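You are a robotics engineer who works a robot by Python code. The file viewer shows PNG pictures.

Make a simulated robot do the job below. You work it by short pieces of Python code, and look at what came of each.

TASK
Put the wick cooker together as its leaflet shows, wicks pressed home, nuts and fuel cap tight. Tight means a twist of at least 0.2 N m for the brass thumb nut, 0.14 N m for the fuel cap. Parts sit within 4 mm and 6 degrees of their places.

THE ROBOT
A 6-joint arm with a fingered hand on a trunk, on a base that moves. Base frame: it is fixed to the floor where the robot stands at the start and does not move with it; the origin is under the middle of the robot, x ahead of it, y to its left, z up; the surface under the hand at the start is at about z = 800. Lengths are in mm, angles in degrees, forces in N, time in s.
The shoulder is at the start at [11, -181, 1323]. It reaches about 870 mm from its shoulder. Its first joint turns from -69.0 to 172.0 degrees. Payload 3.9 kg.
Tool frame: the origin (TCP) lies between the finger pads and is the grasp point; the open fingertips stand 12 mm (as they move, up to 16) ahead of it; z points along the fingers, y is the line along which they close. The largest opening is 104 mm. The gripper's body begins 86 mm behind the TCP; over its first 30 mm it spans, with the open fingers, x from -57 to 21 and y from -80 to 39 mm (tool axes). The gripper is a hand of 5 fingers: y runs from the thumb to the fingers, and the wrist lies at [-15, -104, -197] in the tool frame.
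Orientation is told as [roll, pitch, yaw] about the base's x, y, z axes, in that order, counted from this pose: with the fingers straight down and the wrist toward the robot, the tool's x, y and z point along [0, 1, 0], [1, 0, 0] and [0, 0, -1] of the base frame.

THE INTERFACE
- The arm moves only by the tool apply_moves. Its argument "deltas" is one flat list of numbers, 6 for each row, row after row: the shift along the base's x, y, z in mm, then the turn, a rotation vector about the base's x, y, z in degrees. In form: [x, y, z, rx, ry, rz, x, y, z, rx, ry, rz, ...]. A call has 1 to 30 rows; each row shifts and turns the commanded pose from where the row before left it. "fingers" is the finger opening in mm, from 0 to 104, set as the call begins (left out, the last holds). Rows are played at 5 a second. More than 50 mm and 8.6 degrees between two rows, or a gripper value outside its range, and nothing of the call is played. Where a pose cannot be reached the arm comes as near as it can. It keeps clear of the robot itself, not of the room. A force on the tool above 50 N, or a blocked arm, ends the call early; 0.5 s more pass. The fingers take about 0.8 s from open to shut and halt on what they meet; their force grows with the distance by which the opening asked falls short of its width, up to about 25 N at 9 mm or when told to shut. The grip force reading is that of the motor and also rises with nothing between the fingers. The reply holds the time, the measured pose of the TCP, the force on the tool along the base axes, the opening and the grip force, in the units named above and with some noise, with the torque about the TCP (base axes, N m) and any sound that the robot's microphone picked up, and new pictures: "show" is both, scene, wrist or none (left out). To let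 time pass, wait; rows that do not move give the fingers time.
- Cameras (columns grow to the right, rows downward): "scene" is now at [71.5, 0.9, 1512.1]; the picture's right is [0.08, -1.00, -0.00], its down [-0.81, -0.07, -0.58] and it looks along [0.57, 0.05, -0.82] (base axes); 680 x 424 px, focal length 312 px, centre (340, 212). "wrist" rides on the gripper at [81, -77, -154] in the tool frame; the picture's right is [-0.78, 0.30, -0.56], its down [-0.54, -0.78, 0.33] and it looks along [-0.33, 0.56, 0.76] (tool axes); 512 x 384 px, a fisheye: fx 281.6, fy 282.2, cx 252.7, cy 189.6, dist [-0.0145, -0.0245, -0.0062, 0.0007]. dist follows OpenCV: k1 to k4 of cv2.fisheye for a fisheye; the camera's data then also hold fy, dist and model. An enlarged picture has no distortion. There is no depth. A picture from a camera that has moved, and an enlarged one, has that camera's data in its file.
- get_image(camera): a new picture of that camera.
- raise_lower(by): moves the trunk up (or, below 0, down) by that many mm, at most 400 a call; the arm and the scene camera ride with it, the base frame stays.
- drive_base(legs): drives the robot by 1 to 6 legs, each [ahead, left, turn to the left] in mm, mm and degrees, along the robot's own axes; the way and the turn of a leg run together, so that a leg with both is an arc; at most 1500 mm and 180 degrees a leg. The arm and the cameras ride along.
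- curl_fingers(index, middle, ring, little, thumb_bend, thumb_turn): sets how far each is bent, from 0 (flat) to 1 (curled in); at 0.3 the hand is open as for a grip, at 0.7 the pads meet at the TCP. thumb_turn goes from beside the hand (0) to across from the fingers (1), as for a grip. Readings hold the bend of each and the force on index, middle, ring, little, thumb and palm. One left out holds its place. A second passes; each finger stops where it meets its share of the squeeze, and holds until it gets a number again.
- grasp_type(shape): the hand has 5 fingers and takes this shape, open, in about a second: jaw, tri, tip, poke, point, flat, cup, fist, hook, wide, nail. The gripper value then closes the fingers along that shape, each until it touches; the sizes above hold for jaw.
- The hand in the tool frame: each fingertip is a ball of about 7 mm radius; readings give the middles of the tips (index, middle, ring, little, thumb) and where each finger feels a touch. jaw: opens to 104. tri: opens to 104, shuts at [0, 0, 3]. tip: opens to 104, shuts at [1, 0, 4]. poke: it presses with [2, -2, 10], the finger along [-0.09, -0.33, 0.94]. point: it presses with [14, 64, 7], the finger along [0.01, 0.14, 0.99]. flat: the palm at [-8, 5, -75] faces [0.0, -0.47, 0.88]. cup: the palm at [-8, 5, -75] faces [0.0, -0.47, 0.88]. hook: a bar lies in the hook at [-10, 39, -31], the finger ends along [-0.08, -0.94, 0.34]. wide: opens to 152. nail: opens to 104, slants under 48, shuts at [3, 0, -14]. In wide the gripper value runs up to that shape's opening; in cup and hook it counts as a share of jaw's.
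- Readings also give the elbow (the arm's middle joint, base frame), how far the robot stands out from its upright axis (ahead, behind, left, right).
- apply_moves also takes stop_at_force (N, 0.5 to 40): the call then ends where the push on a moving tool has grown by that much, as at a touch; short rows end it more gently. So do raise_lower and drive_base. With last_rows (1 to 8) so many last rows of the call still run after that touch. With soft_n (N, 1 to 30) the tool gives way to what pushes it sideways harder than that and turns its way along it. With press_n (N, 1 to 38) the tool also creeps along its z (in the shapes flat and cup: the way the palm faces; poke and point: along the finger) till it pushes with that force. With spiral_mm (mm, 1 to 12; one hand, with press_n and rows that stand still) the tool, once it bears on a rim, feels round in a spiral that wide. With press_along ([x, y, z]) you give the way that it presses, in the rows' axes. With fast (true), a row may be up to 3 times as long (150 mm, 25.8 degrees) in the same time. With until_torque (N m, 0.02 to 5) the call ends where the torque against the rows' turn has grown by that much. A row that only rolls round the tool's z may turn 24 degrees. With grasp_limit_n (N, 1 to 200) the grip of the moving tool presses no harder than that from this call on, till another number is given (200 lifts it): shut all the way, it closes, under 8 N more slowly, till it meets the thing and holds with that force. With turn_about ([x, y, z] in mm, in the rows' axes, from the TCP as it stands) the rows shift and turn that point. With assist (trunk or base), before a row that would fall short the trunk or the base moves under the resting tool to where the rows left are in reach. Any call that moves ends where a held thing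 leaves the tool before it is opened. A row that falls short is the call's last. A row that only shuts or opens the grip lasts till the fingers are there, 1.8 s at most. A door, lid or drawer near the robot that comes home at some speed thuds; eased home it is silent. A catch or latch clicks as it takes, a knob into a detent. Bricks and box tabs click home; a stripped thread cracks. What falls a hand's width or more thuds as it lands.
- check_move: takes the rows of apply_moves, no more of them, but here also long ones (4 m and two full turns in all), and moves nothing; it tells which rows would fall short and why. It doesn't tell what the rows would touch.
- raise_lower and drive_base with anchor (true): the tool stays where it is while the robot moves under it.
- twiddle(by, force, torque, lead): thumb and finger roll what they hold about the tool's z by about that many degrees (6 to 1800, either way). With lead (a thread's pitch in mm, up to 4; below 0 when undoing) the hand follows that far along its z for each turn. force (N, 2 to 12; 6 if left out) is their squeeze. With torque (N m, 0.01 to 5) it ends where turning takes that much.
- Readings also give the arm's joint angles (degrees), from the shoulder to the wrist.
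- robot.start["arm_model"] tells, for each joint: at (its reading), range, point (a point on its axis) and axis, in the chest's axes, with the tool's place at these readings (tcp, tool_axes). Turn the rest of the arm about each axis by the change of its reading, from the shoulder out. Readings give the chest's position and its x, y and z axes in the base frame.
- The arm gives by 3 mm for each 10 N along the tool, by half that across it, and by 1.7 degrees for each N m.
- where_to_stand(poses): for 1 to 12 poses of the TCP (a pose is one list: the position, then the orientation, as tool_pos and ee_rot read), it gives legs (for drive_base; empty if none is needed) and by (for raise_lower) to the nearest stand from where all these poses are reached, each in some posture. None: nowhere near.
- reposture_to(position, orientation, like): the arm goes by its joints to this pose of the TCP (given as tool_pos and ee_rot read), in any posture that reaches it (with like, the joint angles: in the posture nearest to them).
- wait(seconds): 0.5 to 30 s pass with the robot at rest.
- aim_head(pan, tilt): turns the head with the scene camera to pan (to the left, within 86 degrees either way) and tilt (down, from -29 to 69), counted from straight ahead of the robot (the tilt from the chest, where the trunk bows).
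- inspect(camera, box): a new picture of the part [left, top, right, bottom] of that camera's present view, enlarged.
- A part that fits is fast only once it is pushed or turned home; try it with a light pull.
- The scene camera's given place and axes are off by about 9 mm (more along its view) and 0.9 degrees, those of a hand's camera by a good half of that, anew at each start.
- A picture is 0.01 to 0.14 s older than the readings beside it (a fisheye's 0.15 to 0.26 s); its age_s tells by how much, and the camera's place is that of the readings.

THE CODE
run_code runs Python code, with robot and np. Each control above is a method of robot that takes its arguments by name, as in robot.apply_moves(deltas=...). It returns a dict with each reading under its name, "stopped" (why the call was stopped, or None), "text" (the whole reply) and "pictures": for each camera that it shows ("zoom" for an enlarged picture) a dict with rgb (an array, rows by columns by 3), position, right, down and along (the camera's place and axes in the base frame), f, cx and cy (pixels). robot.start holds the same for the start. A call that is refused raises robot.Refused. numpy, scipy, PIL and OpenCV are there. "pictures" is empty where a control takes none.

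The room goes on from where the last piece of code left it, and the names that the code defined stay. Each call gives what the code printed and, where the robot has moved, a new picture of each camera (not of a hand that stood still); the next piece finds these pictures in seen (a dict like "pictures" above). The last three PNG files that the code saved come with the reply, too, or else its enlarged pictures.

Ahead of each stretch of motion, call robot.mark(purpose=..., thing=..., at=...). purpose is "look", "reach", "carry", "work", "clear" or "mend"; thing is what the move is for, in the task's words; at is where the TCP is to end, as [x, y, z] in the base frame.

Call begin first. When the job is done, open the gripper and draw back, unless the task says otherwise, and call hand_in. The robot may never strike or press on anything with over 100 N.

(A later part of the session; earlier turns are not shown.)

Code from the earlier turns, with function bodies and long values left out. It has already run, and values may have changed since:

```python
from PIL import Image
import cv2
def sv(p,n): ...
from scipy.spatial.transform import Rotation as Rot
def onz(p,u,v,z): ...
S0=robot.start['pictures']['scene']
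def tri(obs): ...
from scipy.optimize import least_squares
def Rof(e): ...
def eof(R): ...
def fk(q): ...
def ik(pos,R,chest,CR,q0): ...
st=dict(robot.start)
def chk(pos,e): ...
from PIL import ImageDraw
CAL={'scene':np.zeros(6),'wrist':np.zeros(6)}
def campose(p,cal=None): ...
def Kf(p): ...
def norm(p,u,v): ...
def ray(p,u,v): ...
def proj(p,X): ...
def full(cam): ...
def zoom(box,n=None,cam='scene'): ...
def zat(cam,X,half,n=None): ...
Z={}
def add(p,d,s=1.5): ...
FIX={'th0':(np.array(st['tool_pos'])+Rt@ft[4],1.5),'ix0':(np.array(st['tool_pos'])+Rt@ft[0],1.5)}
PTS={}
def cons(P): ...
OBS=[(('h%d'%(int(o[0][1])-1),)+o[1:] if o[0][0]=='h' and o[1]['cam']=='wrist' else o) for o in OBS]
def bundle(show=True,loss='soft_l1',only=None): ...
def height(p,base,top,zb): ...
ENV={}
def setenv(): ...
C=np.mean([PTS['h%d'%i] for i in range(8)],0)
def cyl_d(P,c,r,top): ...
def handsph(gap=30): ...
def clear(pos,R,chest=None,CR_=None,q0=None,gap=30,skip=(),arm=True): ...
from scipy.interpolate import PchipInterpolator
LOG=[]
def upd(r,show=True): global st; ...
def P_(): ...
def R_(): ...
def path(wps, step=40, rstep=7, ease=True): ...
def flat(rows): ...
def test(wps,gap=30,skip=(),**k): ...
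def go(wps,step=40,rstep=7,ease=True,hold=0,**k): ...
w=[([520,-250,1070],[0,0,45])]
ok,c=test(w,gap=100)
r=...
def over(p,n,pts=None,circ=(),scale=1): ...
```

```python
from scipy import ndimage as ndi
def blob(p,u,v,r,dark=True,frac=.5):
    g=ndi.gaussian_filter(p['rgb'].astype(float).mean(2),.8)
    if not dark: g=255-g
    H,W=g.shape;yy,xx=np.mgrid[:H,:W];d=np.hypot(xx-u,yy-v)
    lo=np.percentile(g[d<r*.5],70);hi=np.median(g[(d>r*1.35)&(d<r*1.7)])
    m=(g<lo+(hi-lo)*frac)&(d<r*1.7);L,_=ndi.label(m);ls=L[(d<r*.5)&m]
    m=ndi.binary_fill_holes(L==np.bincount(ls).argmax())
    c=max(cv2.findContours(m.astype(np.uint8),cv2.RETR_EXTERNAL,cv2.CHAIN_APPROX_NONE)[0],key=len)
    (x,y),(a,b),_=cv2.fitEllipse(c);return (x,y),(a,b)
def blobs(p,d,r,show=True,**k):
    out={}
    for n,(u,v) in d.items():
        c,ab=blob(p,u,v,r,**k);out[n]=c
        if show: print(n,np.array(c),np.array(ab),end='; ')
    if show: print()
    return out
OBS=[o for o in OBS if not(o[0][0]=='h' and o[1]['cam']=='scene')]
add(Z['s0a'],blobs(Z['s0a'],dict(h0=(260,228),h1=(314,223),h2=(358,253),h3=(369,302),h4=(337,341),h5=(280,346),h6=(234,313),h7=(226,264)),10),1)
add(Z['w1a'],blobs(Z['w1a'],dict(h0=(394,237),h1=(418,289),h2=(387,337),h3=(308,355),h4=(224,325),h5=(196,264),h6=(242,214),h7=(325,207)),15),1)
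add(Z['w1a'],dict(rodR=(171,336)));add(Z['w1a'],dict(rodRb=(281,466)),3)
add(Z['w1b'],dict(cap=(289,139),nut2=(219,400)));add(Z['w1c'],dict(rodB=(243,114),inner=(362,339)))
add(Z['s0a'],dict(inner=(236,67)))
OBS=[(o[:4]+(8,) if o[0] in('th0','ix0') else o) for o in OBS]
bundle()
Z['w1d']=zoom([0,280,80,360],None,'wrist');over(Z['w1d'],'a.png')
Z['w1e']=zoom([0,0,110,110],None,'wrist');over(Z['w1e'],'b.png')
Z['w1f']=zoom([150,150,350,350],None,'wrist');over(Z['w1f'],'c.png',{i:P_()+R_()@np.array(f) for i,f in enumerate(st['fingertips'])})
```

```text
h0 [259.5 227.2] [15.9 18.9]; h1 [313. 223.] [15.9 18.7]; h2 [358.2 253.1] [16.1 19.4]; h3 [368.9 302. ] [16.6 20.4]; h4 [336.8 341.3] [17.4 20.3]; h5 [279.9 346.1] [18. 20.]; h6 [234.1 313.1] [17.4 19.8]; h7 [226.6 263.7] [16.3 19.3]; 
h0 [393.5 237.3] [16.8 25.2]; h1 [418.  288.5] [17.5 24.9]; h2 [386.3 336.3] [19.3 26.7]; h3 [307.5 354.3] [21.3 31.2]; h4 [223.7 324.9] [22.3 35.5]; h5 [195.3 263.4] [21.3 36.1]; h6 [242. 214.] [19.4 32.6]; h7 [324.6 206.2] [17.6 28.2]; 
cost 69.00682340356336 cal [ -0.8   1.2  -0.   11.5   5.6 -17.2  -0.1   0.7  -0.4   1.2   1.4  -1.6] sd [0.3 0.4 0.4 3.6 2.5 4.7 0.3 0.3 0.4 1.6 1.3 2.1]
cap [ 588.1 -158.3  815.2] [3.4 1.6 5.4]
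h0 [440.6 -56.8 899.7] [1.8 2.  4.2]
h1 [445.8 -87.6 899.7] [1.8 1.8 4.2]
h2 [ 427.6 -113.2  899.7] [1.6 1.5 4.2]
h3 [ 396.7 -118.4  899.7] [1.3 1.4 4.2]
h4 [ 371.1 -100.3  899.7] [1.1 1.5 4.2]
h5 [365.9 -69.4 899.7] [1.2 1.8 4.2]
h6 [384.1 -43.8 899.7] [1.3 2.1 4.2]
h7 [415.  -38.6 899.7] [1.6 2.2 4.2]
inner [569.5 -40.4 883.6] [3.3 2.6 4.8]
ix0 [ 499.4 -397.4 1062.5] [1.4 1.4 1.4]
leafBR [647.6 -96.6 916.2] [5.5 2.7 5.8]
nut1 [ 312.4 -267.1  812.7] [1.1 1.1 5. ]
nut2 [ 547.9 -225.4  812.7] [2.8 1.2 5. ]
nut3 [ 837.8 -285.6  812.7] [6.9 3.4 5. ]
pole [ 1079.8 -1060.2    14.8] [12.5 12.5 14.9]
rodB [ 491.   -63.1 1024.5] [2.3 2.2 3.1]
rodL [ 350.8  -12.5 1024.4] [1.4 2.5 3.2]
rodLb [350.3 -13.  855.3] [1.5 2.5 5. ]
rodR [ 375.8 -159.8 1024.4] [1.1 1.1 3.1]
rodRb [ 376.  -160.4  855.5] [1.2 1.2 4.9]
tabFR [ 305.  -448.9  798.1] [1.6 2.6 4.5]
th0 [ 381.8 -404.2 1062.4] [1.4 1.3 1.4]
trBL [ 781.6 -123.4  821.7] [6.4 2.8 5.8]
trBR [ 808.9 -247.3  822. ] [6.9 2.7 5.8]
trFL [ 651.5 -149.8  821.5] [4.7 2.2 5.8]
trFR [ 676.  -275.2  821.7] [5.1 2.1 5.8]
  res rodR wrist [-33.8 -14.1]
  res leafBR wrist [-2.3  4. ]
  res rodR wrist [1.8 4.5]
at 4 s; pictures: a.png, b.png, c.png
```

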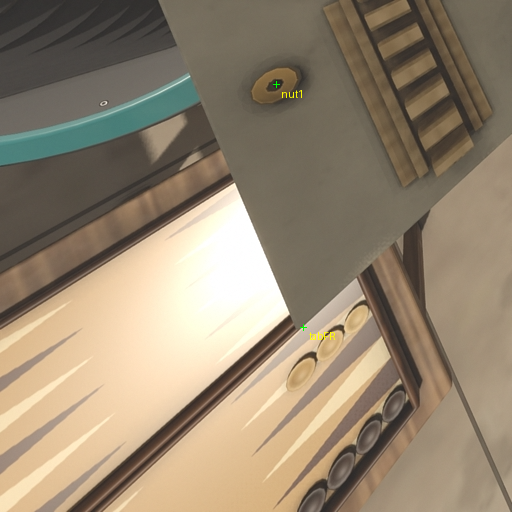

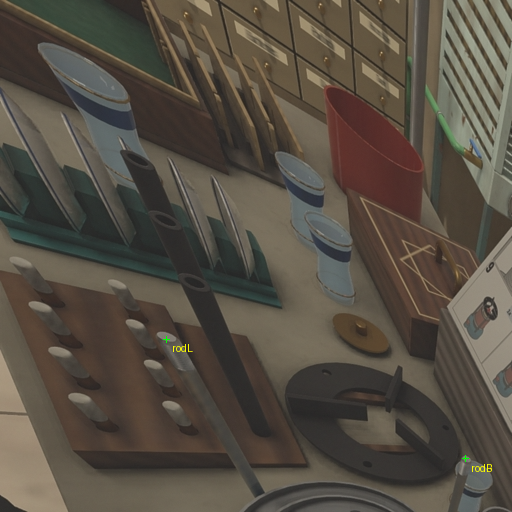

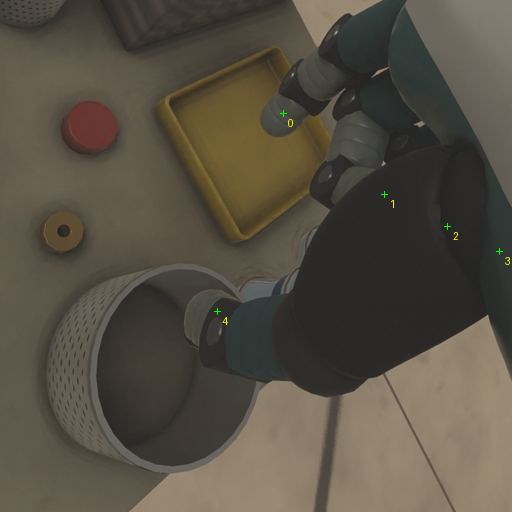

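```python
OBS=[o for o in OBS if not(o[0]=='rodR' and o[2]==3)]
add(Z['w1d'],dict(nut1=(276,85),tabFR=(300,327)))
add(Z['w1e'],dict(rodL=(166,338),tube2=(194,283),tube1=(165,221),tube0=(134,158),pl0=(326,372),pl1=(367,464)))
add(Z['s0t'],dict(tube0=(92,118),tube1=(274,104),tube2=(455,89),pl0=(279,76),pl1=(631,57)))
add(Z['w1e'],dict(wf3=(80,400),wf2=(58,353),wf1=(37,307),wf0=(18,261),wb3=(172,407),wb2=(152,366),wb1=(134,325),wb0=(116,285)),2.5)
add(Z['s0w'],dict(wb0=(136,164),wb1=(263,153),wb2=(391,142),wb3=(517,131),wf0=(121,292),wf1=(254,280),wf2=(387,268),wf3=(517,256)),2.5)
bundle();setenv()
w=[([575,-175,990],[0,0,58]),([588,-158,900],[0,0,65])]
ok,c=test(w,gap=56)
print(clear(np.array([588,-158,815]),Rof([0,0,65]),gap=50),chk([588,-158,813],[0,0,65])['text'][:200])
```

```text
cost 24.336861124630403 cal [ -1.    1.2   0.1  11.9   3.7 -15.8  -0.2   0.6  -0.4   1.6   1.   -0.4] sd [0.3 0.4 0.4 3.4 2.4 4.4 0.3 0.3 0.3 1.6 1.1 1.9]
cap [ 589.2 -158.2  813.4] [3.2 1.6 5. ]
h0 [441.4 -56.7 899.1] [1.7 1.9 3.8]
h1 [446.6 -87.6 899.1] [1.7 1.7 3.8]
h2 [ 428.4 -113.2  899.1] [1.5 1.4 3.8]
h3 [ 397.5 -118.4  899.1] [1.2 1.3 3.8]
h4 [ 371.9 -100.2  899.1] [1.1 1.5 3.8]
h5 [366.7 -69.2 899.1] [1.1 1.7 3.8]
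h6 [384.9 -43.7 899.1] [1.3 2.  3.8]
h7 [415.8 -38.5 899.1] [1.5 2.1 3.8]
inner [570.1 -40.4 882.9] [3.  2.5 4.4]
ix0 [ 499.4 -397.3 1062.4] [1.4 1.4 1.4]
leafBR [648.6 -96.7 914.9] [5.3 2.6 5.6]
nut1 [ 312.8 -267.1  811.5] [0.8 0.9 4.6]
nut2 [ 548.6 -225.5  811.5] [2.6 1.2 4.6]
nut3 [ 837.5 -285.6  811.5] [6.5 3.3 4.7]
pl0 [420.5 242.7 814.3] [2.6 5.  5.3]
pl1 [441.5  95.9 813.5] [2.4 3.5 5.3]
pole [ 1076.6 -1058.5    14.5] [12.3 12.4 14.9]
rodB [ 491.5  -63.8 1024.6] [2.1 2.  2.9]
rodL [ 351.7  -12.5 1024.6] [1.3 2.3 2.9]
rodLb [351.3 -12.9 854.5] [1.5 2.3 4.6]
rodR [ 376.6 -158.8 1024.7] [1.1 1.  2.9]
rodRb [ 376.7 -159.9  854.7] [1.2 1.2 4.6]
tabFR [ 304.5 -447.1  798.7] [1.3 2.3 4.3]
th0 [ 382.1 -404.1 1062.4] [1.4 1.3 1.4]
trBL [ 782.7 -123.6  820. ] [5.9 2.8 5.4]
trBR [ 809.8 -247.7  820.2] [6.4 2.7 5.4]
trFL [ 652.6 -149.9  819.8] [4.4 2.2 5.4]
trFR [ 677.  -275.5  819.9] [4.8 2.1 5.4]
tube0 [327.6 249.5 957. ] [2.2 4.9 3.7]
tube1 [338.1 191.  955.6] [2.  4.3 3.6]
tube2 [348.2 131.6 956.1] [1.8 3.7 3.6]
wb0 [277.1 240.1 853. ] [2.3 4.9 4.8]
wb1 [284.7 195.4 852.7] [2.1 4.5 4.8]
wb2 [292.3 149.8 852.7] [1.9 4.  4.8]
wb3 [300.4 104.8 851.9] [1.8 3.5 4.8]
wf0 [231.6 232.4 854.3] [2.3 4.8 4.7]
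wf1 [239.1 187.3 854. ] [2.1 4.4 4.7]
wf2 [247.  142.  853.5] [1.9 3.9 4.7]
wf3 [255.   97.4 852.3] [1.8 3.4 4.7]
  res leafBR wrist [-2.4  4.1]
  res tabFR wrist [-4.5  1.5]
7 rows; every row is in reach ; clear [(34, 'leaf0', 'hand'), (34, 'rodR', 'fore'), (40, 'inner', 'hand'), (97, 'leaf1', 'hand')] q [ 41.   3.   0.  63.  36. -87. -63.]
([(18, 'rodR', 'fore'), (33, 'inner', 'hand'), (35, 'leaf0', 'hand')], array([ 44.5,   2.8,   0. ,  40.2,  37.7, -72. , -74.7]), np.float64(1.1594118036101294e-13)) every row is in reach
fingertips at the last pose, as now bent (base frame): [[602.0, -126.0, 809.0], [594.0, -165.0, 860.0], [607.0, -174.0, 868.0], [616.0, -180.0, 875.0], [572.0, -190.0, 810.0]]
at 4 s; pictures: scene, wrist
```

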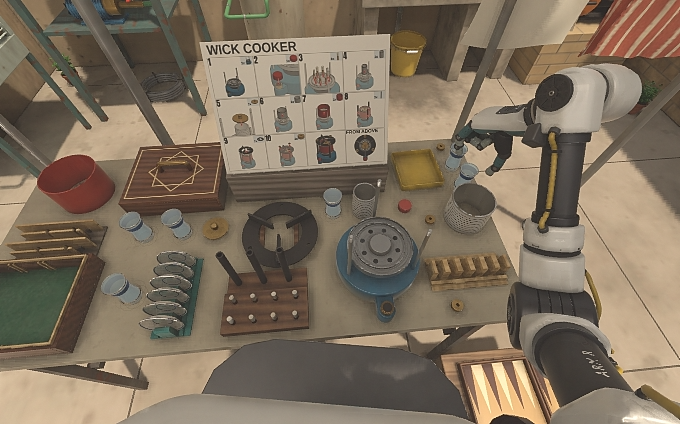

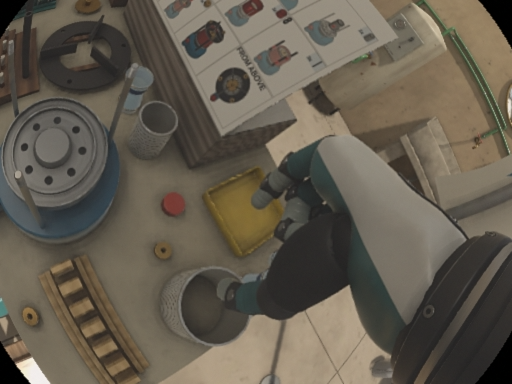

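```python
r=go([([578,-172,980],[0,0,58]),([589,-158,870],[0,0,65])])
Z['w2a']=zoom([170,150,330,310],None,'wrist');over(Z['w2a'],'a.png',{**PTS,**{i:P_()+R_()@np.array(f) for i,f in enumerate(st['fingertips'])}})
Z['w2b']=zoom([0,60,170,260],None,'wrist');over(Z['w2b'],'b.png')
Z['s2']=zoom([370,150,500,260],None);over(Z['s2'],'c.png',{**PTS,**{i:P_()+R_()@np.array(f) for i,f in enumerate(st['fingertips'])}})
```

```text
t 5.8 pos [588.6, -157.2, 868.9] rot [-0.1, -0.2, 65.1] F [0.8, -0.6, -0.6] M [0.04, -0.01, 0.0] gap 55.7 ff [0.0, 0.0, 0.1, 0.0, 0.0, 0.1]
at 6 s; pictures: scene, wrist, a.png, b.png, c.png
```

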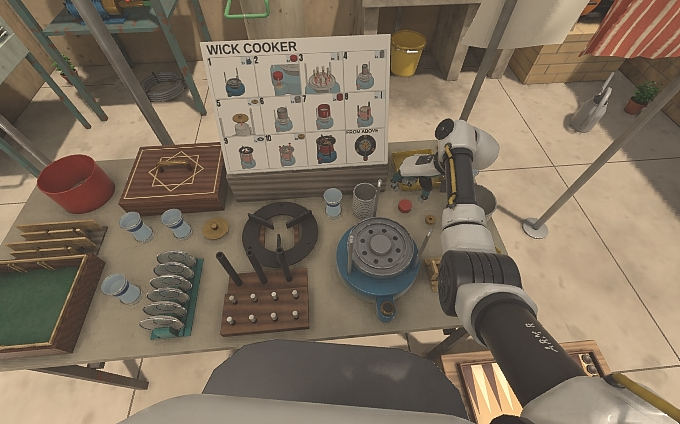

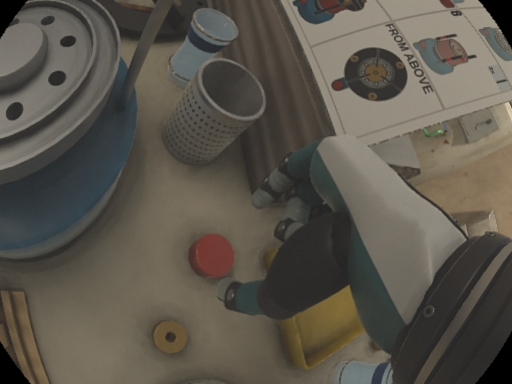

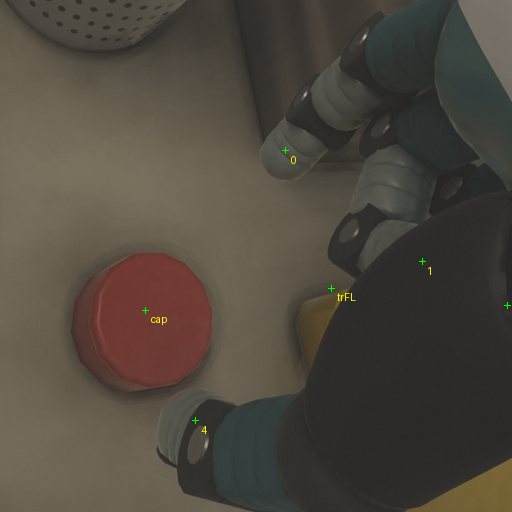

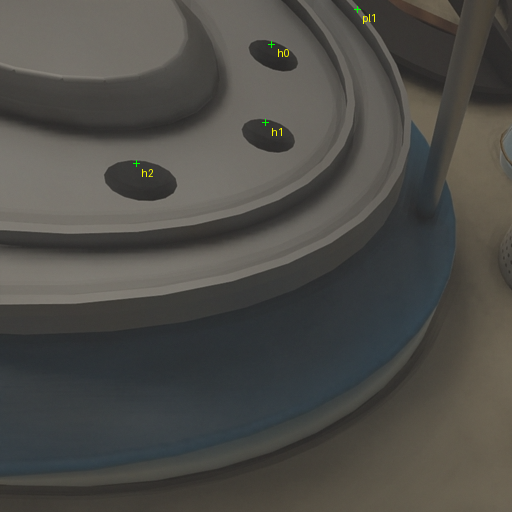

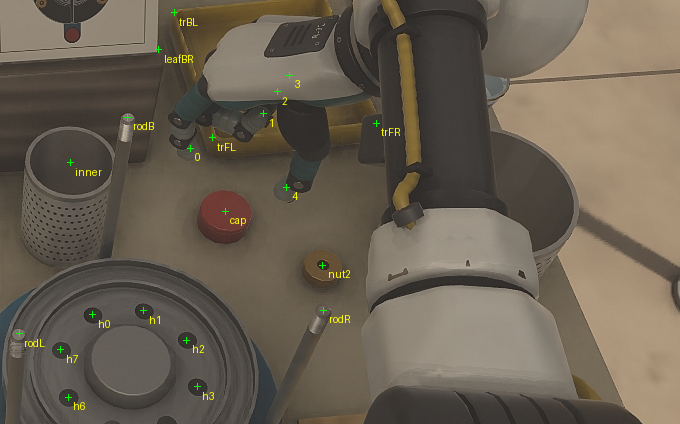

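```python
add(Z['w2a'],dict(cap=(151.5,320.5)))
add(Z['w2b'],blobs(Z['w2b'],dict(h0=(273,55),h1=(268,135)),22),1.5);add(Z['w2b'],blobs(Z['w2b'],dict(h2=(141,180)),30),1.5)
Z['w2c']=zoom([135,300,205,370],None,'wrist');Z['w2d']=zoom([155,45,280,170],None,'wrist')
bundle(only=('cap','nut1','nut2','h0','h4','rodR','tabFR','inner'))
over(Z['w2c'],'a.png');over(Z['w2d'],'b.png')
c=PTS['cap'];over(Z['w2a'],'c.png',circ=[(c,16),(c-[0,0,16],16)])
```

```text
h0 [272.9  55.1] [25.1 50.4]; h1 [268.  135.3] [29.7 53.3]; 
h2 [140.1 180.2] [38.4 72. ]; 
cost 39.42255077591943 cal [ -1.2   2.    0.9   6.    0.9 -15.8  -1.2   0.8   0.2   2.6   0.7   1.5] sd [0.3 0.4 0.4 2.2 2.2 2.6 0.2 0.2 0.3 1.4 1.1 1.8]
cap [ 593.3 -161.2  808.3] [1.5 1.3 3.2]
h0 [445.  -56.6 894.5] [0.9 1.  2.3]
h4 [374.4 -99.6 894.5] [0.8 0.7 2.3]
inner [575.  -41.6 877.9] [1.5 1.6 3. ]
nut1 [ 312.7 -267.8  806.4] [0.9 0.8 2.9]
nut2 [ 551.2 -228.4  806.4] [1.2 1.1 2.9]
rodR [ 378.8 -158.4 1021.5] [0.7 0.7 2.3]
tabFR [ 302.3 -449.2  794.9] [1.3 1.6 3.1]
  res rodRb scene [-3.1 -0.5]
  res tabFR wrist [-4.6  1.5]
  res cap wrist [-5.8 -1.4]
at 6 s; pictures: a.png, b.png, c.png
```

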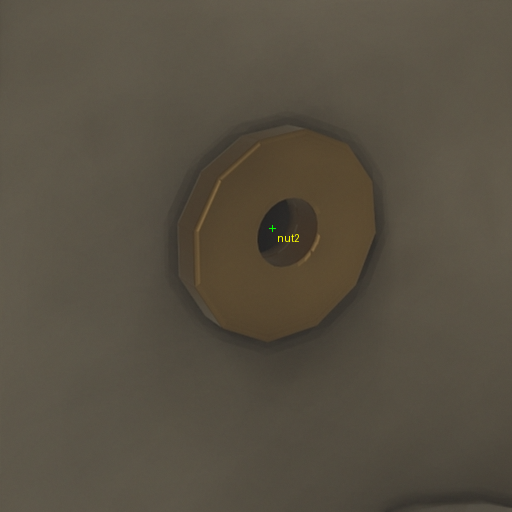

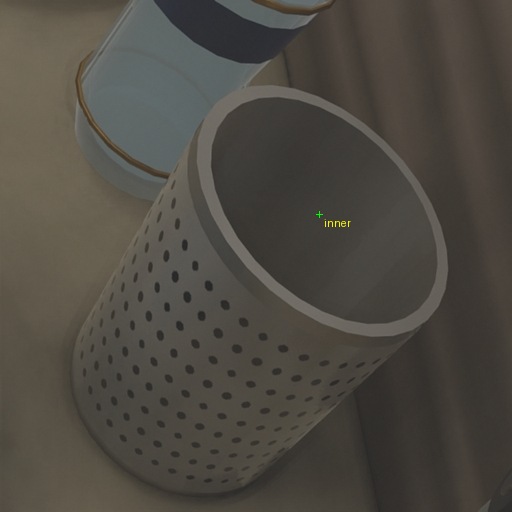

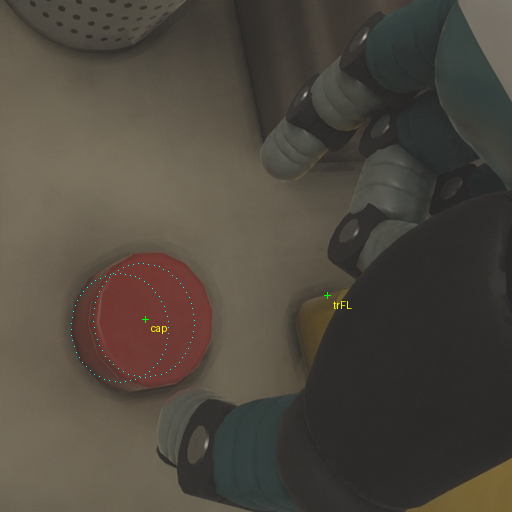

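```python
add(Z['w2c'],dict(nut2=(288,232)),2);add(Z['w2d'],dict(inner=(321.5,211)),3)
FS={'scene':1.,'wrist':1.}
def norm0(p,u,v):
    if p.get('model')=='fisheye':
        return cv2.fisheye.undistortPoints(np.array([[[u,v]]],float),Kf(p),np.array(p['dist'],float))[0,0]
    return np.array([(u-p['cx'])/p['f'],(v-p['cy'])/p['f']])
def vkey(p): return (p['cam'],)+tuple(np.round(np.array(p['position'])/3).astype(int))
def bundle2(sv_=(.08,.5),sf=1e-6,apply=False,only=None,prior=1):
    names=sorted({o[0] for o in OBS});ni={n:i for i,n in enumerate(names)}
    keys=[]
    V=[]
    for o in OBS:
        k=[i for i,(c,p) in enumerate(keys) if c==o[1]['cam'] and np.linalg.norm(p-o[1]['position'])<3]
        if not k: keys.append((o[1]['cam'],np.array(o[1]['position'])));k=[len(keys)-1]
        V.append(k[0])
    V=np.array(V);nv=len(keys)
    I=np.array([ni[o[0]] for o in OBS]);cam=np.array([o[1]['cam']=='wrist' for o in OBS]).astype(int)
    z={'scene':np.zeros(6),'wrist':np.zeros(6)}
    O=np.array([campose(o[1],z)[0] for o in OBS]);RR=np.array([campose(o[1],z)[1] for o in OBS])
    N=np.array([norm0(o[1],o[2],o[3]) for o in OBS]);Wt=np.array([o[1]['f']/o[4] for o in OBS])
    sc=np.array([.01,.01,.01,1,1,1]);k0=14+6*nv
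    def f(x,parts=False):
        c=(x[:12].reshape(2,6)*sc)[cam]+(x[14:k0].reshape(nv,6)*sc)[V];P=x[k0:].reshape(-1,3)
        Y=np.einsum('ni,nij->nj',P[I]-O,RR)-c[:,3:]
        Y=np.einsum('ni,nij->nj',Y,Rot.from_rotvec(c[:,:3]).as_matrix())
        r=(Y[:,:2]/Y[:,2:]*(1+.01*x[12:14][cam])[:,None]-N)*Wt[:,None]
        if parts: return r
        Pd={n:P[i] for n,i in ni.items()}
        r=list(r.ravel())+list(x[:6]/[.9,.9,.9,5,5,8]/prior)+list(x[6:12]/[.55,.55,.55,3,3,4.5]/prior)+list(x[12:14]/sf)
        r+=list((x[14:k0].reshape(nv,6)/np.array([sv_[0]*1.745]*3+[sv_[1]]*3)).ravel())
        for n,(X,s) in FIX.items():
            if n in Pd: r+=list((Pd[n]-X)/s)
        return np.array(r+cons(Pd))
    x0=np.r_[CAL['scene']/sc,CAL['wrist']/sc,0,0,np.zeros(6*nv),np.concatenate([PTS[n] for n in names])]
    s=least_squares(f,x0,max_nfev=50,x_scale='jac')
    sd=np.sqrt(np.diag(np.linalg.pinv(s.jac.T@s.jac)))
    with np.printoptions(precision=2):
        print('cost',s.cost,'cal',s.x[:14],'\n sd',sd[:14])
        for k,v in zip(keys,s.x[14:k0].reshape(nv,6)): print('  view',k[0],k[1],v)
    for i,n in enumerate(names):
        if only is None or n in only: print(n,s.x[k0+3*i:k0+3+3*i],sd[k0+3*i:k0+3+3*i])
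    for o,e in zip(OBS,f(s.x,True)):
        if np.abs(e).max()>2: print('  res',o[0],o[1]['cam'],e*o[4])
    if apply:
        CAL['scene']=s.x[:6]*sc;CAL['wrist']=s.x[6:12]*sc
        for n,i in ni.items(): PTS[n]=s.x[k0+3*i:k0+3+3*i].copy()
on=('cap','nut2','h0','h4','rodR','tabFR')
bundle2((.01,.05),1e-3,only=on);bundle2((.01,.05),1.5,only=on);bundle2((.1,.7),1e-3,only=on)
for i in range(3):
    p=full('wrist');print(p['position'],p['along'].round(4).tolist(),p['age_s'])
print([ (k,Z[k]['position'],Z[k]['along'].round(4).tolist()) for k in Z if k[:2] in('w1','w2')])
```

```text
cost 53.39679661406266 cal [ -1.04   2.1    1.11   6.55   1.15 -14.19  -1.32   1.17   0.42   1.62   0.76   0.66  -0.     0.  ] 
 sd [0.24 0.29 0.31 1.95 2.05 2.3  0.2  0.17 0.29 1.27 1.08 1.67 0.   0.  ]
  view scene [  71.5    0.9 1512.1] [-0.  0.  0.  0.  0. -0.]
  view wrist [ 364.4 -321.2 1221.5] [ 0.01 -0.01  0.   -0.01 -0.01 -0.01]
  view wrist [ 409.3 -245.2 1224.6] [-0.01  0.01 -0.01  0.02  0.04  0.01]
  view wrist [ 481.3 -193.7 1023.5] [ 0.   -0.    0.01 -0.01 -0.02  0.  ]
cap [ 593.2 -161.9  809.5] [1.4 1.1 3. ]
h0 [445.1 -57.6 895.9] [0.8 0.8 2.1]
h4 [ 374.8 -100.2  895.9] [0.7 0.6 2.1]
nut2 [ 551.8 -229.1  807.7] [1.  0.8 2.5]
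rodR [ 378.6 -158.8 1022.6] [0.7 0.7 2.1]
tabFR [ 302.2 -448.8  795.9] [1.1 1.3 2.7]
  res tabFR wrist [-4.3  1.3]
  res nut2 wrist [3.4 0.3]
  res nut2 wrist [-4.5 -1. ]
cost 51.96534571386179 cal [-1.11  1.88  1.13  8.35  0.51 -7.83 -1.36  1.08  0.42  1.81  0.46 -0.18 -1.01  0.28] 
 sd [0.24 0.32 0.31 2.21 2.07 5.18 0.2  0.2  0.3  1.29 1.1  1.74 0.81 0.32]
  view scene [  71.5    0.9 1512.1] [-0.  0.  0.  0.  0. -0.]
  view wrist [ 364.4 -321.2 1221.5] [ 0.01 -0.    0.   -0.01 -0.01 -0.01]
  view wrist [ 409.3 -245.2 1224.6] [-0.01  0.01 -0.01  0.02  0.03  0.01]
  view wrist [ 481.3 -193.7 1023.5] [ 0.   -0.    0.01 -0.01 -0.02  0.01]
cap [ 593.  -161.9  809.9] [1.4 1.1 3. ]
h0 [444.9 -57.7 896.6] [0.9 0.8 2.2]
h4 [ 374.6 -100.3  896.6] [0.7 0.6 2.2]
nut2 [ 551.5 -229.   808.3] [1.  0.9 2.5]
rodR [ 378.4 -158.7 1023.4] [0.7 0.7 2.1]
tabFR [ 302.1 -448.5  796.7] [1.2 1.4 2.8]
  res tabFR wrist [-4.4  1.6]
  res nut2 wrist [3.5 0.6]
  res nut2 wrist [-4.4 -1. ]
cost 31.40305151065434 cal [ -0.88   1.29   0.37  10.5    2.27 -14.55  -0.38   0.59   0.11   2.64   0.44   2.18  -0.    -0.  ] 
 sd [0.3  0.36 0.39 2.41 2.39 2.97 0.3  0.27 0.34 1.42 1.36 1.99 0.   0.  ]
  view scene [  71.5    0.9 1512.1] [-0.03  0.05  0.01  0.21  0.04 -0.11]
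  view wrist [ 364.4 -321.2 1221.5] [-0.04 -0.05  0.06 -0.41 -0.06  0.14]
  view wrist [ 409.3 -245.2 1224.6] [ 0.06  0.14 -0.27  0.5   0.86 -0.18]
  view wrist [ 481.3 -193.7 1023.5] [-0.06 -0.03  0.22  0.05 -0.78  0.1 ]
cap [ 593.2 -158.8  811. ] [2.  1.5 3.3]
h0 [444.9 -56.4 896.8] [1.4 1.3 2.5]
h4 [375.1 -99.9 896.8] [1.3 1.2 2.5]
nut2 [ 552.7 -225.9  808.1] [1.6 1.3 2.9]
rodR [ 379.6 -158.8 1022.8] [1.2 1.1 2.3]
tabFR [ 306.6 -448.2  795.8] [1.6 1.8 3. ]
  res tabFR wrist [-3.5  1.1]
[ 481.3 -193.7 1023.5] [0.5403, 0.3669, -0.7572] 0.223
[ 481.3 -193.7 1023.5] [0.5403, 0.3669, -0.7572] 0.223
[ 481.3 -193.7 1023.5] [0.5403, 0.3669, -0.7572] 0.223
[('w1a', array([ 409.3, -245.2, 1224.6]), [0.6279, 0.1565, -0.7624]), ('w1b', array([ 409.3, -245.2, 1224.6]), [0.6279, 0.1565, -0.7624]), ('w1c', array([ 409.3, -245.2, 1224.6]), [0.6279, 0.1565, -0.7624]), ('w1d', array([ 409.3, -245.2, 1224.6]), [0.6279, 0.1565, -0.7624]), ('w1e', array([ 409.3, -245.2, 1224.6]), [0.6279, 0.1565, -0.7624]), ('w1f', array([ 409.3, -245.2, 1224.6]), [0.6279, 0.1565, -0.7624]), ('w2a', array([ 481.3, -193.7, 1023.5]), [0.5403, 0.3669, -0.7572]), ('w2b', array([ 481.3, -193.7, 1023.5]), [0.5403, 0.3669, -0.7572]), ('w2c', array([ 481.3, -193.7, 1023.5]), [0.5403, 0.3669, -0.7572]), ('w2d', array([ 481.3, -193.7, 1023.5]), [0.5403, 0.3669, -0.7572])]
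at 6 s; pictures: none, as the robot has not moved
```

```python
bundle2((.12,.7),1e-3,apply=True,only=on)
def tips(): return [P_()+R_()@np.array(f) for f in st['fingertips']]
def over(p,n,pts=None,circ=(),scale=1,balls=(),lines=()):
    im=Image.fromarray(np.clip(p['rgb']*1.35,0,255).astype(np.uint8)).resize((p['rgb'].shape[1]*scale,p['rgb'].shape[0]*scale),Image.BICUBIC);d=ImageDraw.Draw(im);o,R=campose(p)
    for k,X in (PTS if pts is None else pts).items():
        if (np.array(X)-o)@R[:,2]<20: continue
        u,v=(proj(p,X)+.5)*scale-.5
        if 0<u<im.size[0] and 0<v<im.size[1]:
            d.line([u-3,v,u+3,v],fill=(0,255,0));d.line([u,v-3,u,v+3],fill=(0,255,0));d.text((u+5,v+3),str(k),fill=(255,255,0))
    a=np.linspace(0,2*np.pi,48);Q=[]
    for c,r in circ: Q.append(np.array(c)+r*np.c_[np.cos(a),np.sin(a),0*a])
    for c,r in balls:
        w=np.array(c)-o;w/=np.linalg.norm(w);e1=np.cross(w,[0.3,1,0.1]);e1/=np.linalg.norm(e1);e2=np.cross(w,e1)
        Q.append(np.array(c)+r*(np.outer(np.cos(a),e1)+np.outer(np.sin(a),e2)))
    for A,B in lines: Q.append(np.linspace(np.array(A,float),np.array(B,float),30))
    for q in Q:
        for u,v in (proj(p,q)+.5)*scale-.5: d.point((u,v),fill=(0,255,255));d.point((u+1,v),fill=(0,255,255))
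    im.save(n)
c=onz(Z['w2a'],151.5,320.5,810.5);print(c)
T=tips();over(Z['w2a'],'a.png',{},circ=[(c,19),(c-[0,0,14],19)],balls=[(T[0],7),(T[4],7)],scale=2)
p=zoom([380,160,440,215]);over(p,'b.png',{},circ=[(c,19),(c-[0,0,14],19)],balls=[(T[0],7),(T[4],7)])
```

```text
cost 30.45122201619973 cal [ -0.87   1.26   0.35  10.49   2.27 -14.53  -0.37   0.56   0.13   2.71   0.46   2.25  -0.    -0.  ] 
 sd [0.32 0.37 0.41 2.43 2.4  2.98 0.3  0.28 0.34 1.43 1.38 2.02 0.   0.  ]
  view scene [  71.5    0.9 1512.1] [-0.05  0.07  0.02  0.21  0.04 -0.11]
  view wrist [ 364.4 -321.2 1221.5] [-0.05 -0.06  0.07 -0.4  -0.03  0.17]
  view wrist [ 409.3 -245.2 1224.6] [ 0.05  0.17 -0.31  0.47  0.8  -0.21]
  view wrist [ 481.3 -193.7 1023.5] [-0.06 -0.03  0.26  0.08 -0.74  0.09]
cap [ 593.3 -158.7  811. ] [2.  1.5 3.3]
h0 [445.  -56.3 896.8] [1.5 1.3 2.5]
h4 [375.1 -99.8 896.8] [1.3 1.2 2.5]
nut2 [ 552.8 -225.8  808.2] [1.7 1.3 2.9]
rodR [ 379.6 -158.7 1022.8] [1.3 1.1 2.3]
tabFR [ 306.7 -448.1  795.8] [1.6 1.9 3. ]
  res tabFR wrist [-3.4  1.1]
[ 593.8 -159.5  810.5]
at 6 s; pictures: a.png, b.png
```

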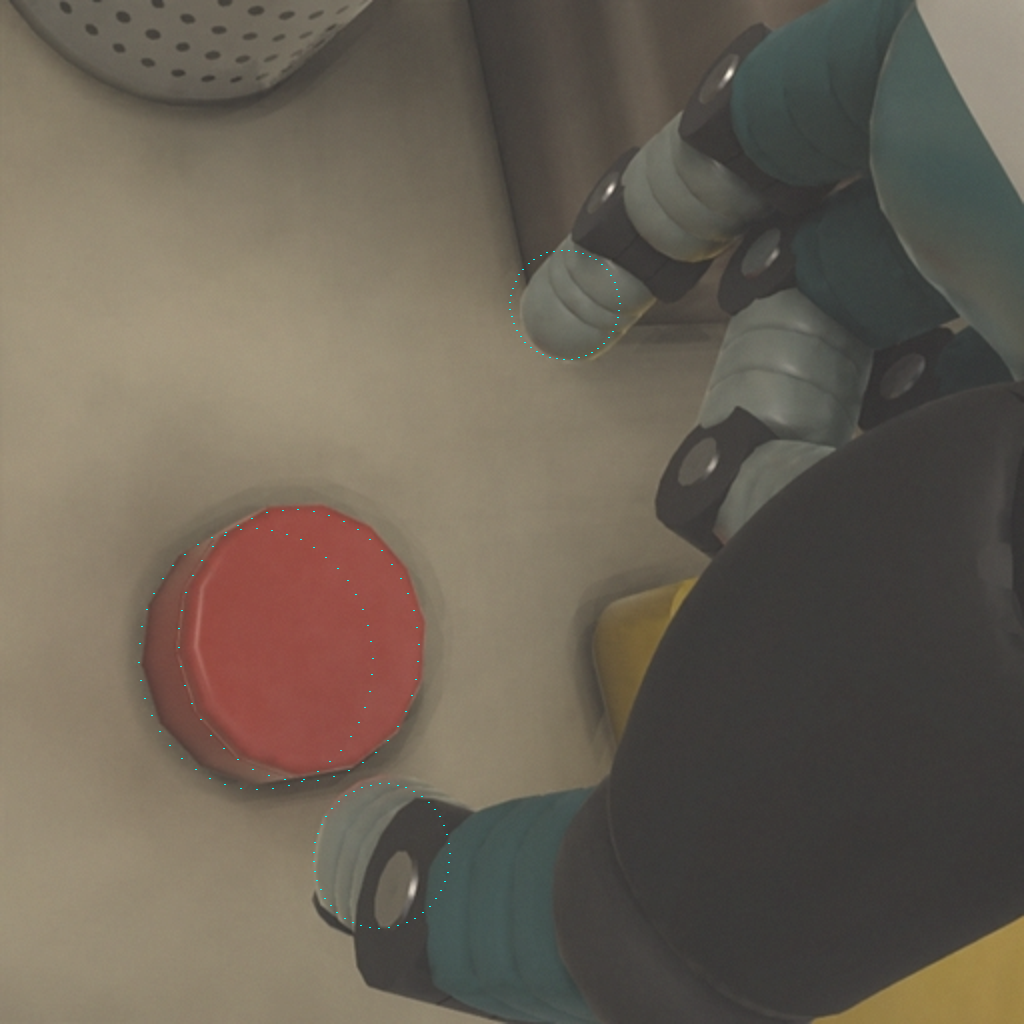

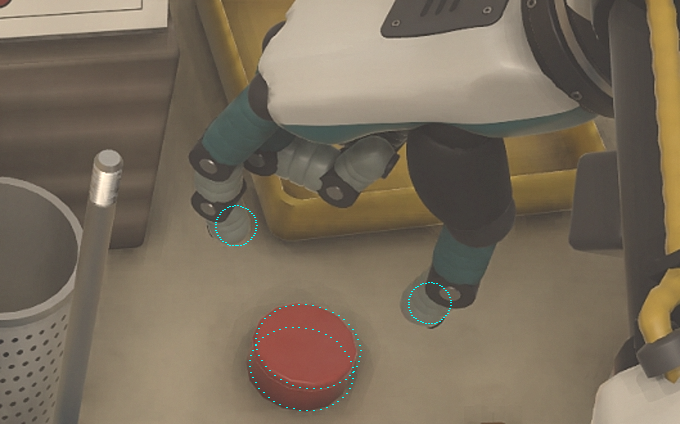

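```python
r=go([([593.8,-159.5,818],[0,0,65])],step=25)
d=np.array([593.8,-159.5,0])-P_()
r=upd(robot.apply_moves(deltas=flat([[d[0],d[1],-4,0,0,0],[0,0,-3,0,0,0],[0,0,-3,0,0,0],[0,0,-3,0,0,0],[0,0,-2,0,0,0]]),stop_at_force=2))
print(r['text'])
```

```text
t 7.1 pos [594.5, -160.9, 819.4] rot [0.1, 0.0, 64.8] F [-0.8, 0.1, 0.3] M [-0.01, -0.03, -0.01] gap 55.7 ff [0.0, 0.0, 0.1, 0.1, 0.1, 0.1]   
t 8.4 pos [592.9, -157.3, 812.8] rot [0.2, -0.1, 65.0] F [0.6, -0.1, -0.2] M [0.03, 0.0, 0.0] gap 55.7 ff [0.4, 0.1, 0.0, 0.0, 0.1, 0.0] STOP stopped in row 4: the force on the tool changed by as much as was asked; the commanded pose now lies on the row's line, as far along as the tool got 
clock: 8.4
tool_pos: [592.9, -157.3, 812.8]
ee_rot: [0.2, -0.1, 65.0]
wrist_force: [0.6, -0.1, -0.2]
moment: [0.03, 0.0, 0.0]
finger_gap: 55.7
gripper_force: 0.1
shape: tip
bend: [0.48, 0.93, 0.95, 0.96, 0.49, 1.0]
finger forces: [0.4, 0.1, 0.0, 0.0, 0.1, 0.0]
fingertips: [[0.1, 35.5, 3.7], [-8.7, -4.6, -48.0], [-25.3, -6.3, -54.5], [-35.6, -9.2, -62.4], [-0.4, -35.8, 2.6]]
touch: [[3.5, 37.8, 11.8], -, -, -, -]
joint angles: [46.8, 2.5, 0.0, 35.7, 37.7, -70.2, -75.9]
elbow: [273.7, -197.6, 1117.2]
joints allow a turn about the tool's z of: [90.0, 0.0]
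trunk travel left (down, up): [-425.0, 32.0]
robot x, y, heading: [1.6, -0.8, -0.1]
stands out: [660.0, 284.0, 284.0, 312.0]
chest position: [-25.7, -3.0, 1321.7]
chest axes: [[1.0, 0.0, -0.0053], [0.0, 1.0, 0.0021], [0.0053, -0.0021, 1.0]]
head pan, tilt: [4.8, 54.6]
stopped in row 4: the force on the tool changed by as much as was asked; the commanded pose now lies on the row's line, as far along as the tool got
at 8 s; pictures: scene, wrist
```

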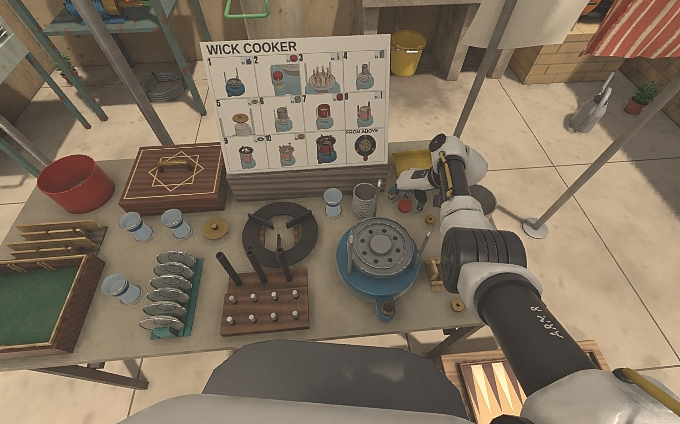

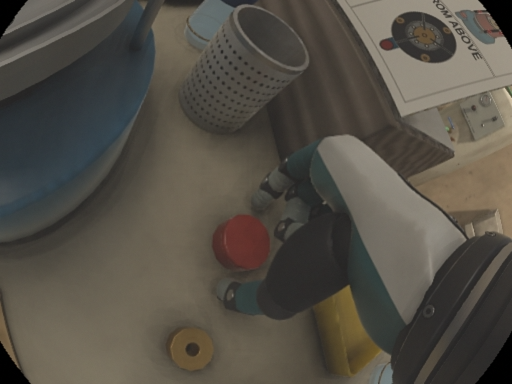

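```python
Z['w3a']=zoom([195,175,325,305],None,'wrist');Z['w3b']=zoom([155,315,225,384],None,'wrist')
T=tips();c=onz(Z['w3a'],*proj(Z['w3a'],[593.8,-159.5,814.5]),814.5)
over(Z['w3a'],'a.png',{},circ=[(c,19),(c-[0,0,14],19)],balls=[(T[0],7),(T[4],7)]);over(Z['w3b'],'b.png')
for i in range(3): upd(robot.wait(seconds=.5))
```

```text
t 9.0 pos [592.1, -158.4, 810.8] rot [0.3, -0.1, 65.0] F [0.7, 0.7, 0.1] M [0.03, -0.02, 0.0] gap 56.1 ff [1.4, 0.0, 0.0, 0.0, 0.1, 0.1]   
t 9.5 pos [591.7, -156.3, 812.8] rot [0.2, -0.2, 65.0] F [-0.2, 0.1, 2.5] M [0.06, -0.03, 0.03] gap 57.3 ff [1.8, 0.1, 0.0, 0.1, 0.0, 0.0]   
t 10.0 pos [592.6, -157.2, 811.2] rot [0.2, -0.1, 65.0] F [0.8, 0.4, 0.5] M [0.0, -0.01, -0.02] gap 55.9 ff [0.1, 0.0, 0.0, 0.0, 0.1, 0.0]
at 10 s; pictures: scene, wrist, a.png, b.png
```

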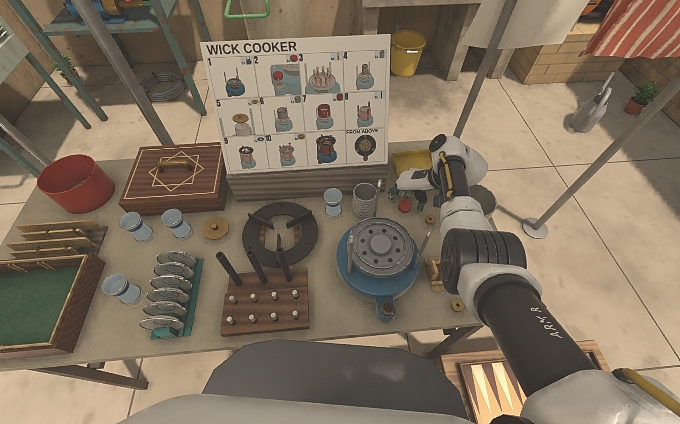

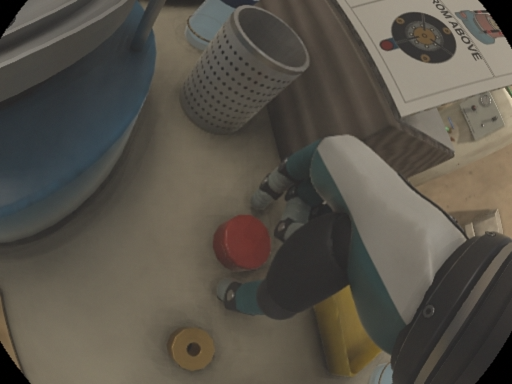

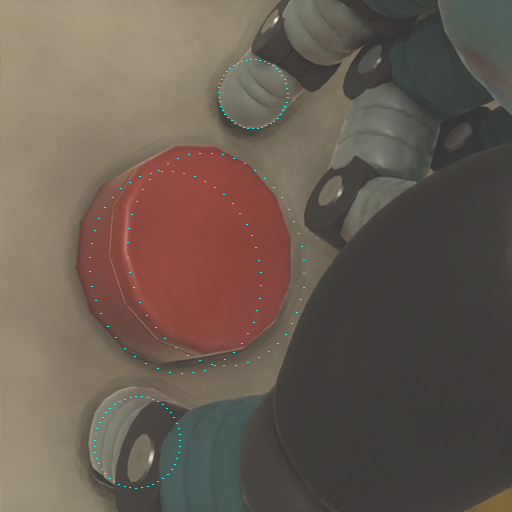

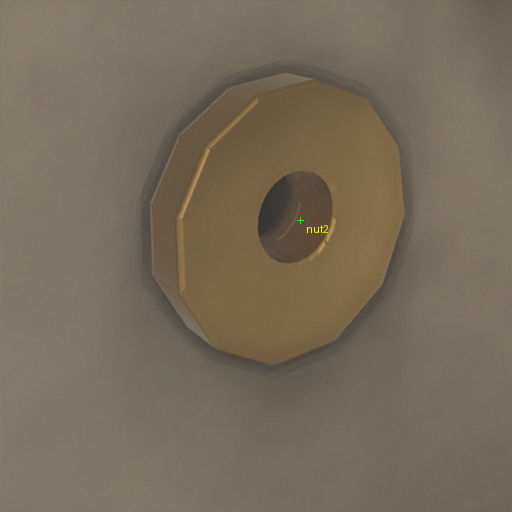

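```python
add(Z['w3a'],dict(cap=(200.5,251)),2);add(Z['w3b'],dict(nut2=(295.5,216.5)),2)
_cons=cons
def cons(P): return _cons(P)+[(P['tabFR'][2]-800.3)/.7,(P['cap'][2]-814)/.7]
bundle2((.1,.9),1e-3,apply=True,only=on+('inner','rodB','rodL','rodRb'));setenv()
c=onz(Z['w3a'],200.5,251,814);print(c, 'in tool',Rof([.2,-.1,65]).T@(c-[592.9,-157.3,812.8]))
```

```text
cost 32.272846098918286 cal [ -0.88   1.24   0.3   11.07   1.68 -15.38  -0.36   0.58   0.05   3.25  -0.42  -0.23  -0.    -0.  ] 
 sd [0.3  0.35 0.39 2.5  2.38 3.02 0.29 0.26 0.34 1.36 1.24 1.31 0.   0.  ]
  view scene [  71.5    0.9 1512.1] [-0.03  0.05  0.01  0.36  0.05 -0.19]
  view wrist [ 364.4 -321.2 1221.5] [-0.06 -0.04  0.04 -0.64  0.12  0.3 ]
  view wrist [ 409.3 -245.2 1224.6] [ 0.1   0.1  -0.26  0.43  1.01 -0.03]
  view wrist [ 481.3 -193.7 1023.5] [-0.06 -0.06  0.21 -0.04 -1.27 -0.13]
  view wrist [ 486.6 -192.2  966.6] [-0.01  0.05  0.02  0.55  0.11 -0.14]
cap [ 591.7 -158.5  813.9] [1.5 1.4 0.7]
h0 [443.7 -56.7 900. ] [1.4 1.3 1.3]
h4 [ 374.1 -100.   900. ] [1.3 1.2 1.3]
inner [572.3 -40.7 884.2] [1.8 1.7 1.8]
nut2 [ 551.3 -225.5  811.8] [1.4 1.3 1.4]
rodB [ 494.   -63.9 1025.6] [1.5 1.4 1.3]
rodL [ 354.   -12.2 1025.6] [1.5 1.5 1.3]
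rodR [ 378.6 -158.8 1025.6] [1.2 1.2 1.3]
rodRb [ 378.8 -159.9  855.9] [1.3 1.3 2.1]
tabFR [ 306.2 -446.9  800.1] [1.6 1.6 0.7]
  res tabFR wrist [-3.6  1.2]
[ 590.6 -158.3  814. ] in tool [ 1.6 -1.9 -1.2]
at 10 s; pictures: none, as the robot has not moved
```

```python
r=upd(robot.apply_moves(deltas=flat([[-1.3,-.9,1.2,0,0,0]]),fingers=46))
r=upd(robot.apply_moves(deltas=flat(np.zeros((1,6))),fingers=0,grasp_limit_n=10));print(r['fingertips'],r.get('touch'),r['gripper_force'])
robot.mark(purpose='carry',thing='fuel cap',at=[293,-100,865])
r=upd(robot.apply_moves(deltas=flat([[0,0,10,0,0,0],[0,0,25,0,0,0],[0,0,25,0,0,0]])));print(r['fingertips'],r.get('touch'),r['gripper_force'])
Z['w4a']=zoom([195,175,325,305],None,'wrist');T=tips();c=P_()+R_()@[0,0,-1.5]
over(Z['w4a'],'a.png',{},circ=[(c,19),(c-[0,0,13.5],19)],balls=[(T[0],7),(T[4],7)],scale=2)
```

```text
t 10.6 pos [591.1, -158.7, 812.3] rot [0.2, -0.1, 65.0] F [1.1, -0.9, 0.8] M [0.01, 0.01, 0.01] gap 37.7 ff [11.8, 0.0, 0.0, 0.1, 12.0, 0.0]   
t 11.9 pos [591.3, -158.7, 812.4] rot [0.2, -0.1, 65.0] F [0.2, 0.1, 0.7] M [-0.02, -0.03, 0.03] gap 30.4 ff [8.9, 0.0, 0.1, 0.0, 9.0, 0.1]   
[[0.4, 23.0, 3.7], [-9.1, -3.8, -50.2], [-24.8, -7.1, -57.8], [-35.7, -8.2, -64.0], [0.2, -23.0, 2.9]] [[-0.1, 17.7, 3.8], None, None, None, [1.4, -18.1, 1.5]] 10.1
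t 13.0 pos [589.6, -159.5, 873.1] rot [0.2, 0.0, 65.0] F [-0.1, -0.5, -0.6] M [0.01, -0.02, 0.06] gap 30.5 ff [10.1, 0.1, 0.0, 0.0, 10.1, 0.1]   
[[0.4, 23.0, 3.7], [-8.6, -2.8, -59.4], [-25.1, -5.7, -63.8], [-36.9, -6.0, -69.7], [-0.5, -22.5, 3.0]] [[-0.4, 17.8, 4.4], None, None, None, [0.0, -16.6, 2.5]] 9.9
at 13 s; pictures: scene, wrist, a.png
```

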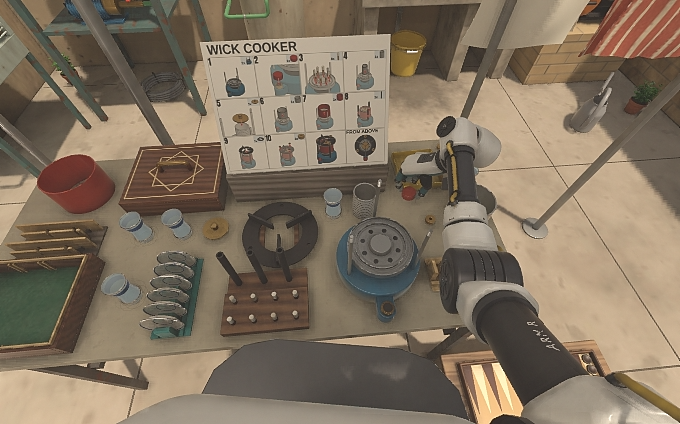

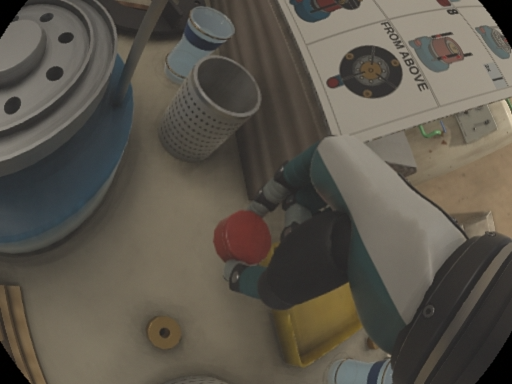

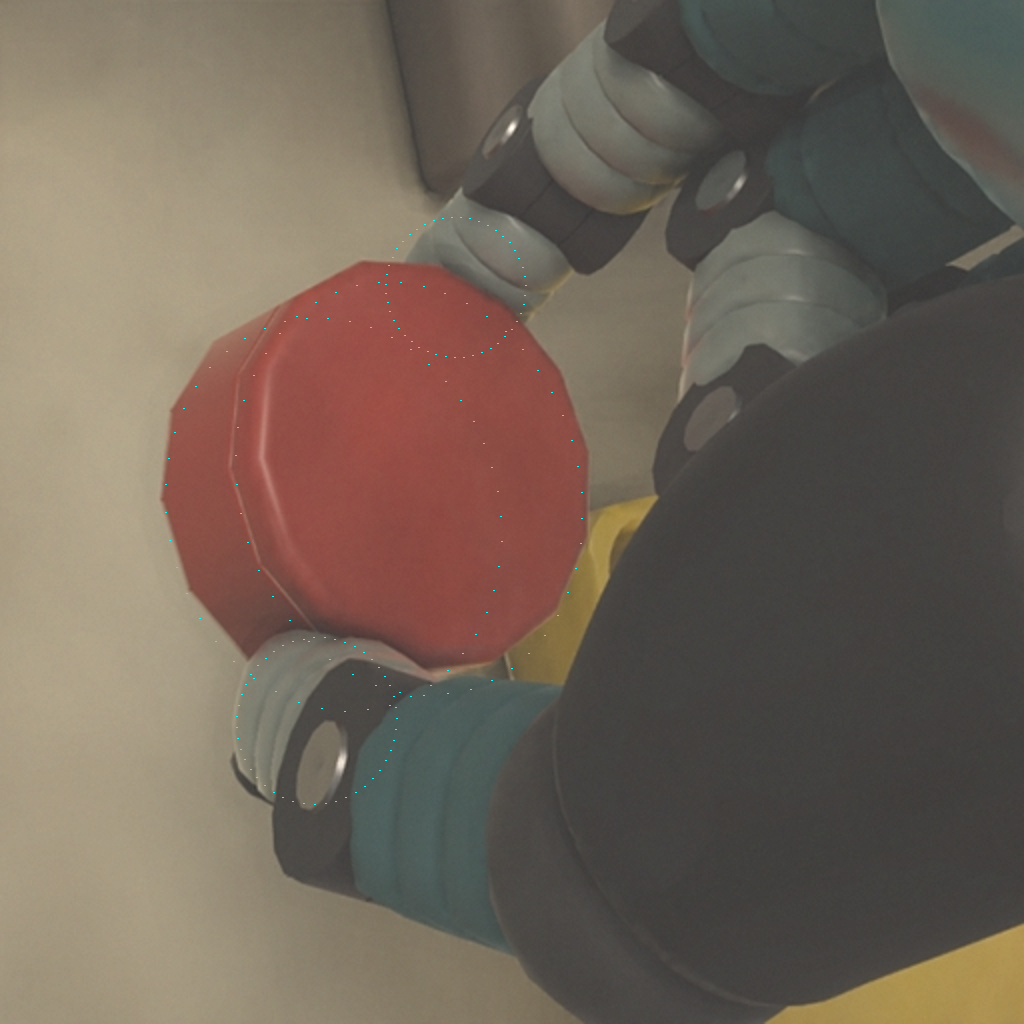

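```python
p=zat('scene',P_()+[0,0,60],36);Z['s4h']=p
tl=lambda v:P_()+R_()@np.array(v,float)
over(p,'a.png',{'z%d'%z:tl([0,50,z]) for z in (0,-30,-60,-90,-120)},lines=[(tl([0,y,10]),tl([0,y,-130])) for y in (-40,0,40,50)],scale=2)
print('cam in tool',R_().T@(campose(p)[0]-P_()))
Z['s4n']=zoom([360,285,415,325]);over(Z['s4n'],'b.png',{})
print(height(Z['s4n'],(318,355),(326,224),800.3))
```

```text
cam in tool [ 542.1  -84.9 -648.6]
(array([ 276.1, -101. ,  800.3]), array([279.3, -93. , 876.9]))
at 13 s; pictures: a.png, b.png
```

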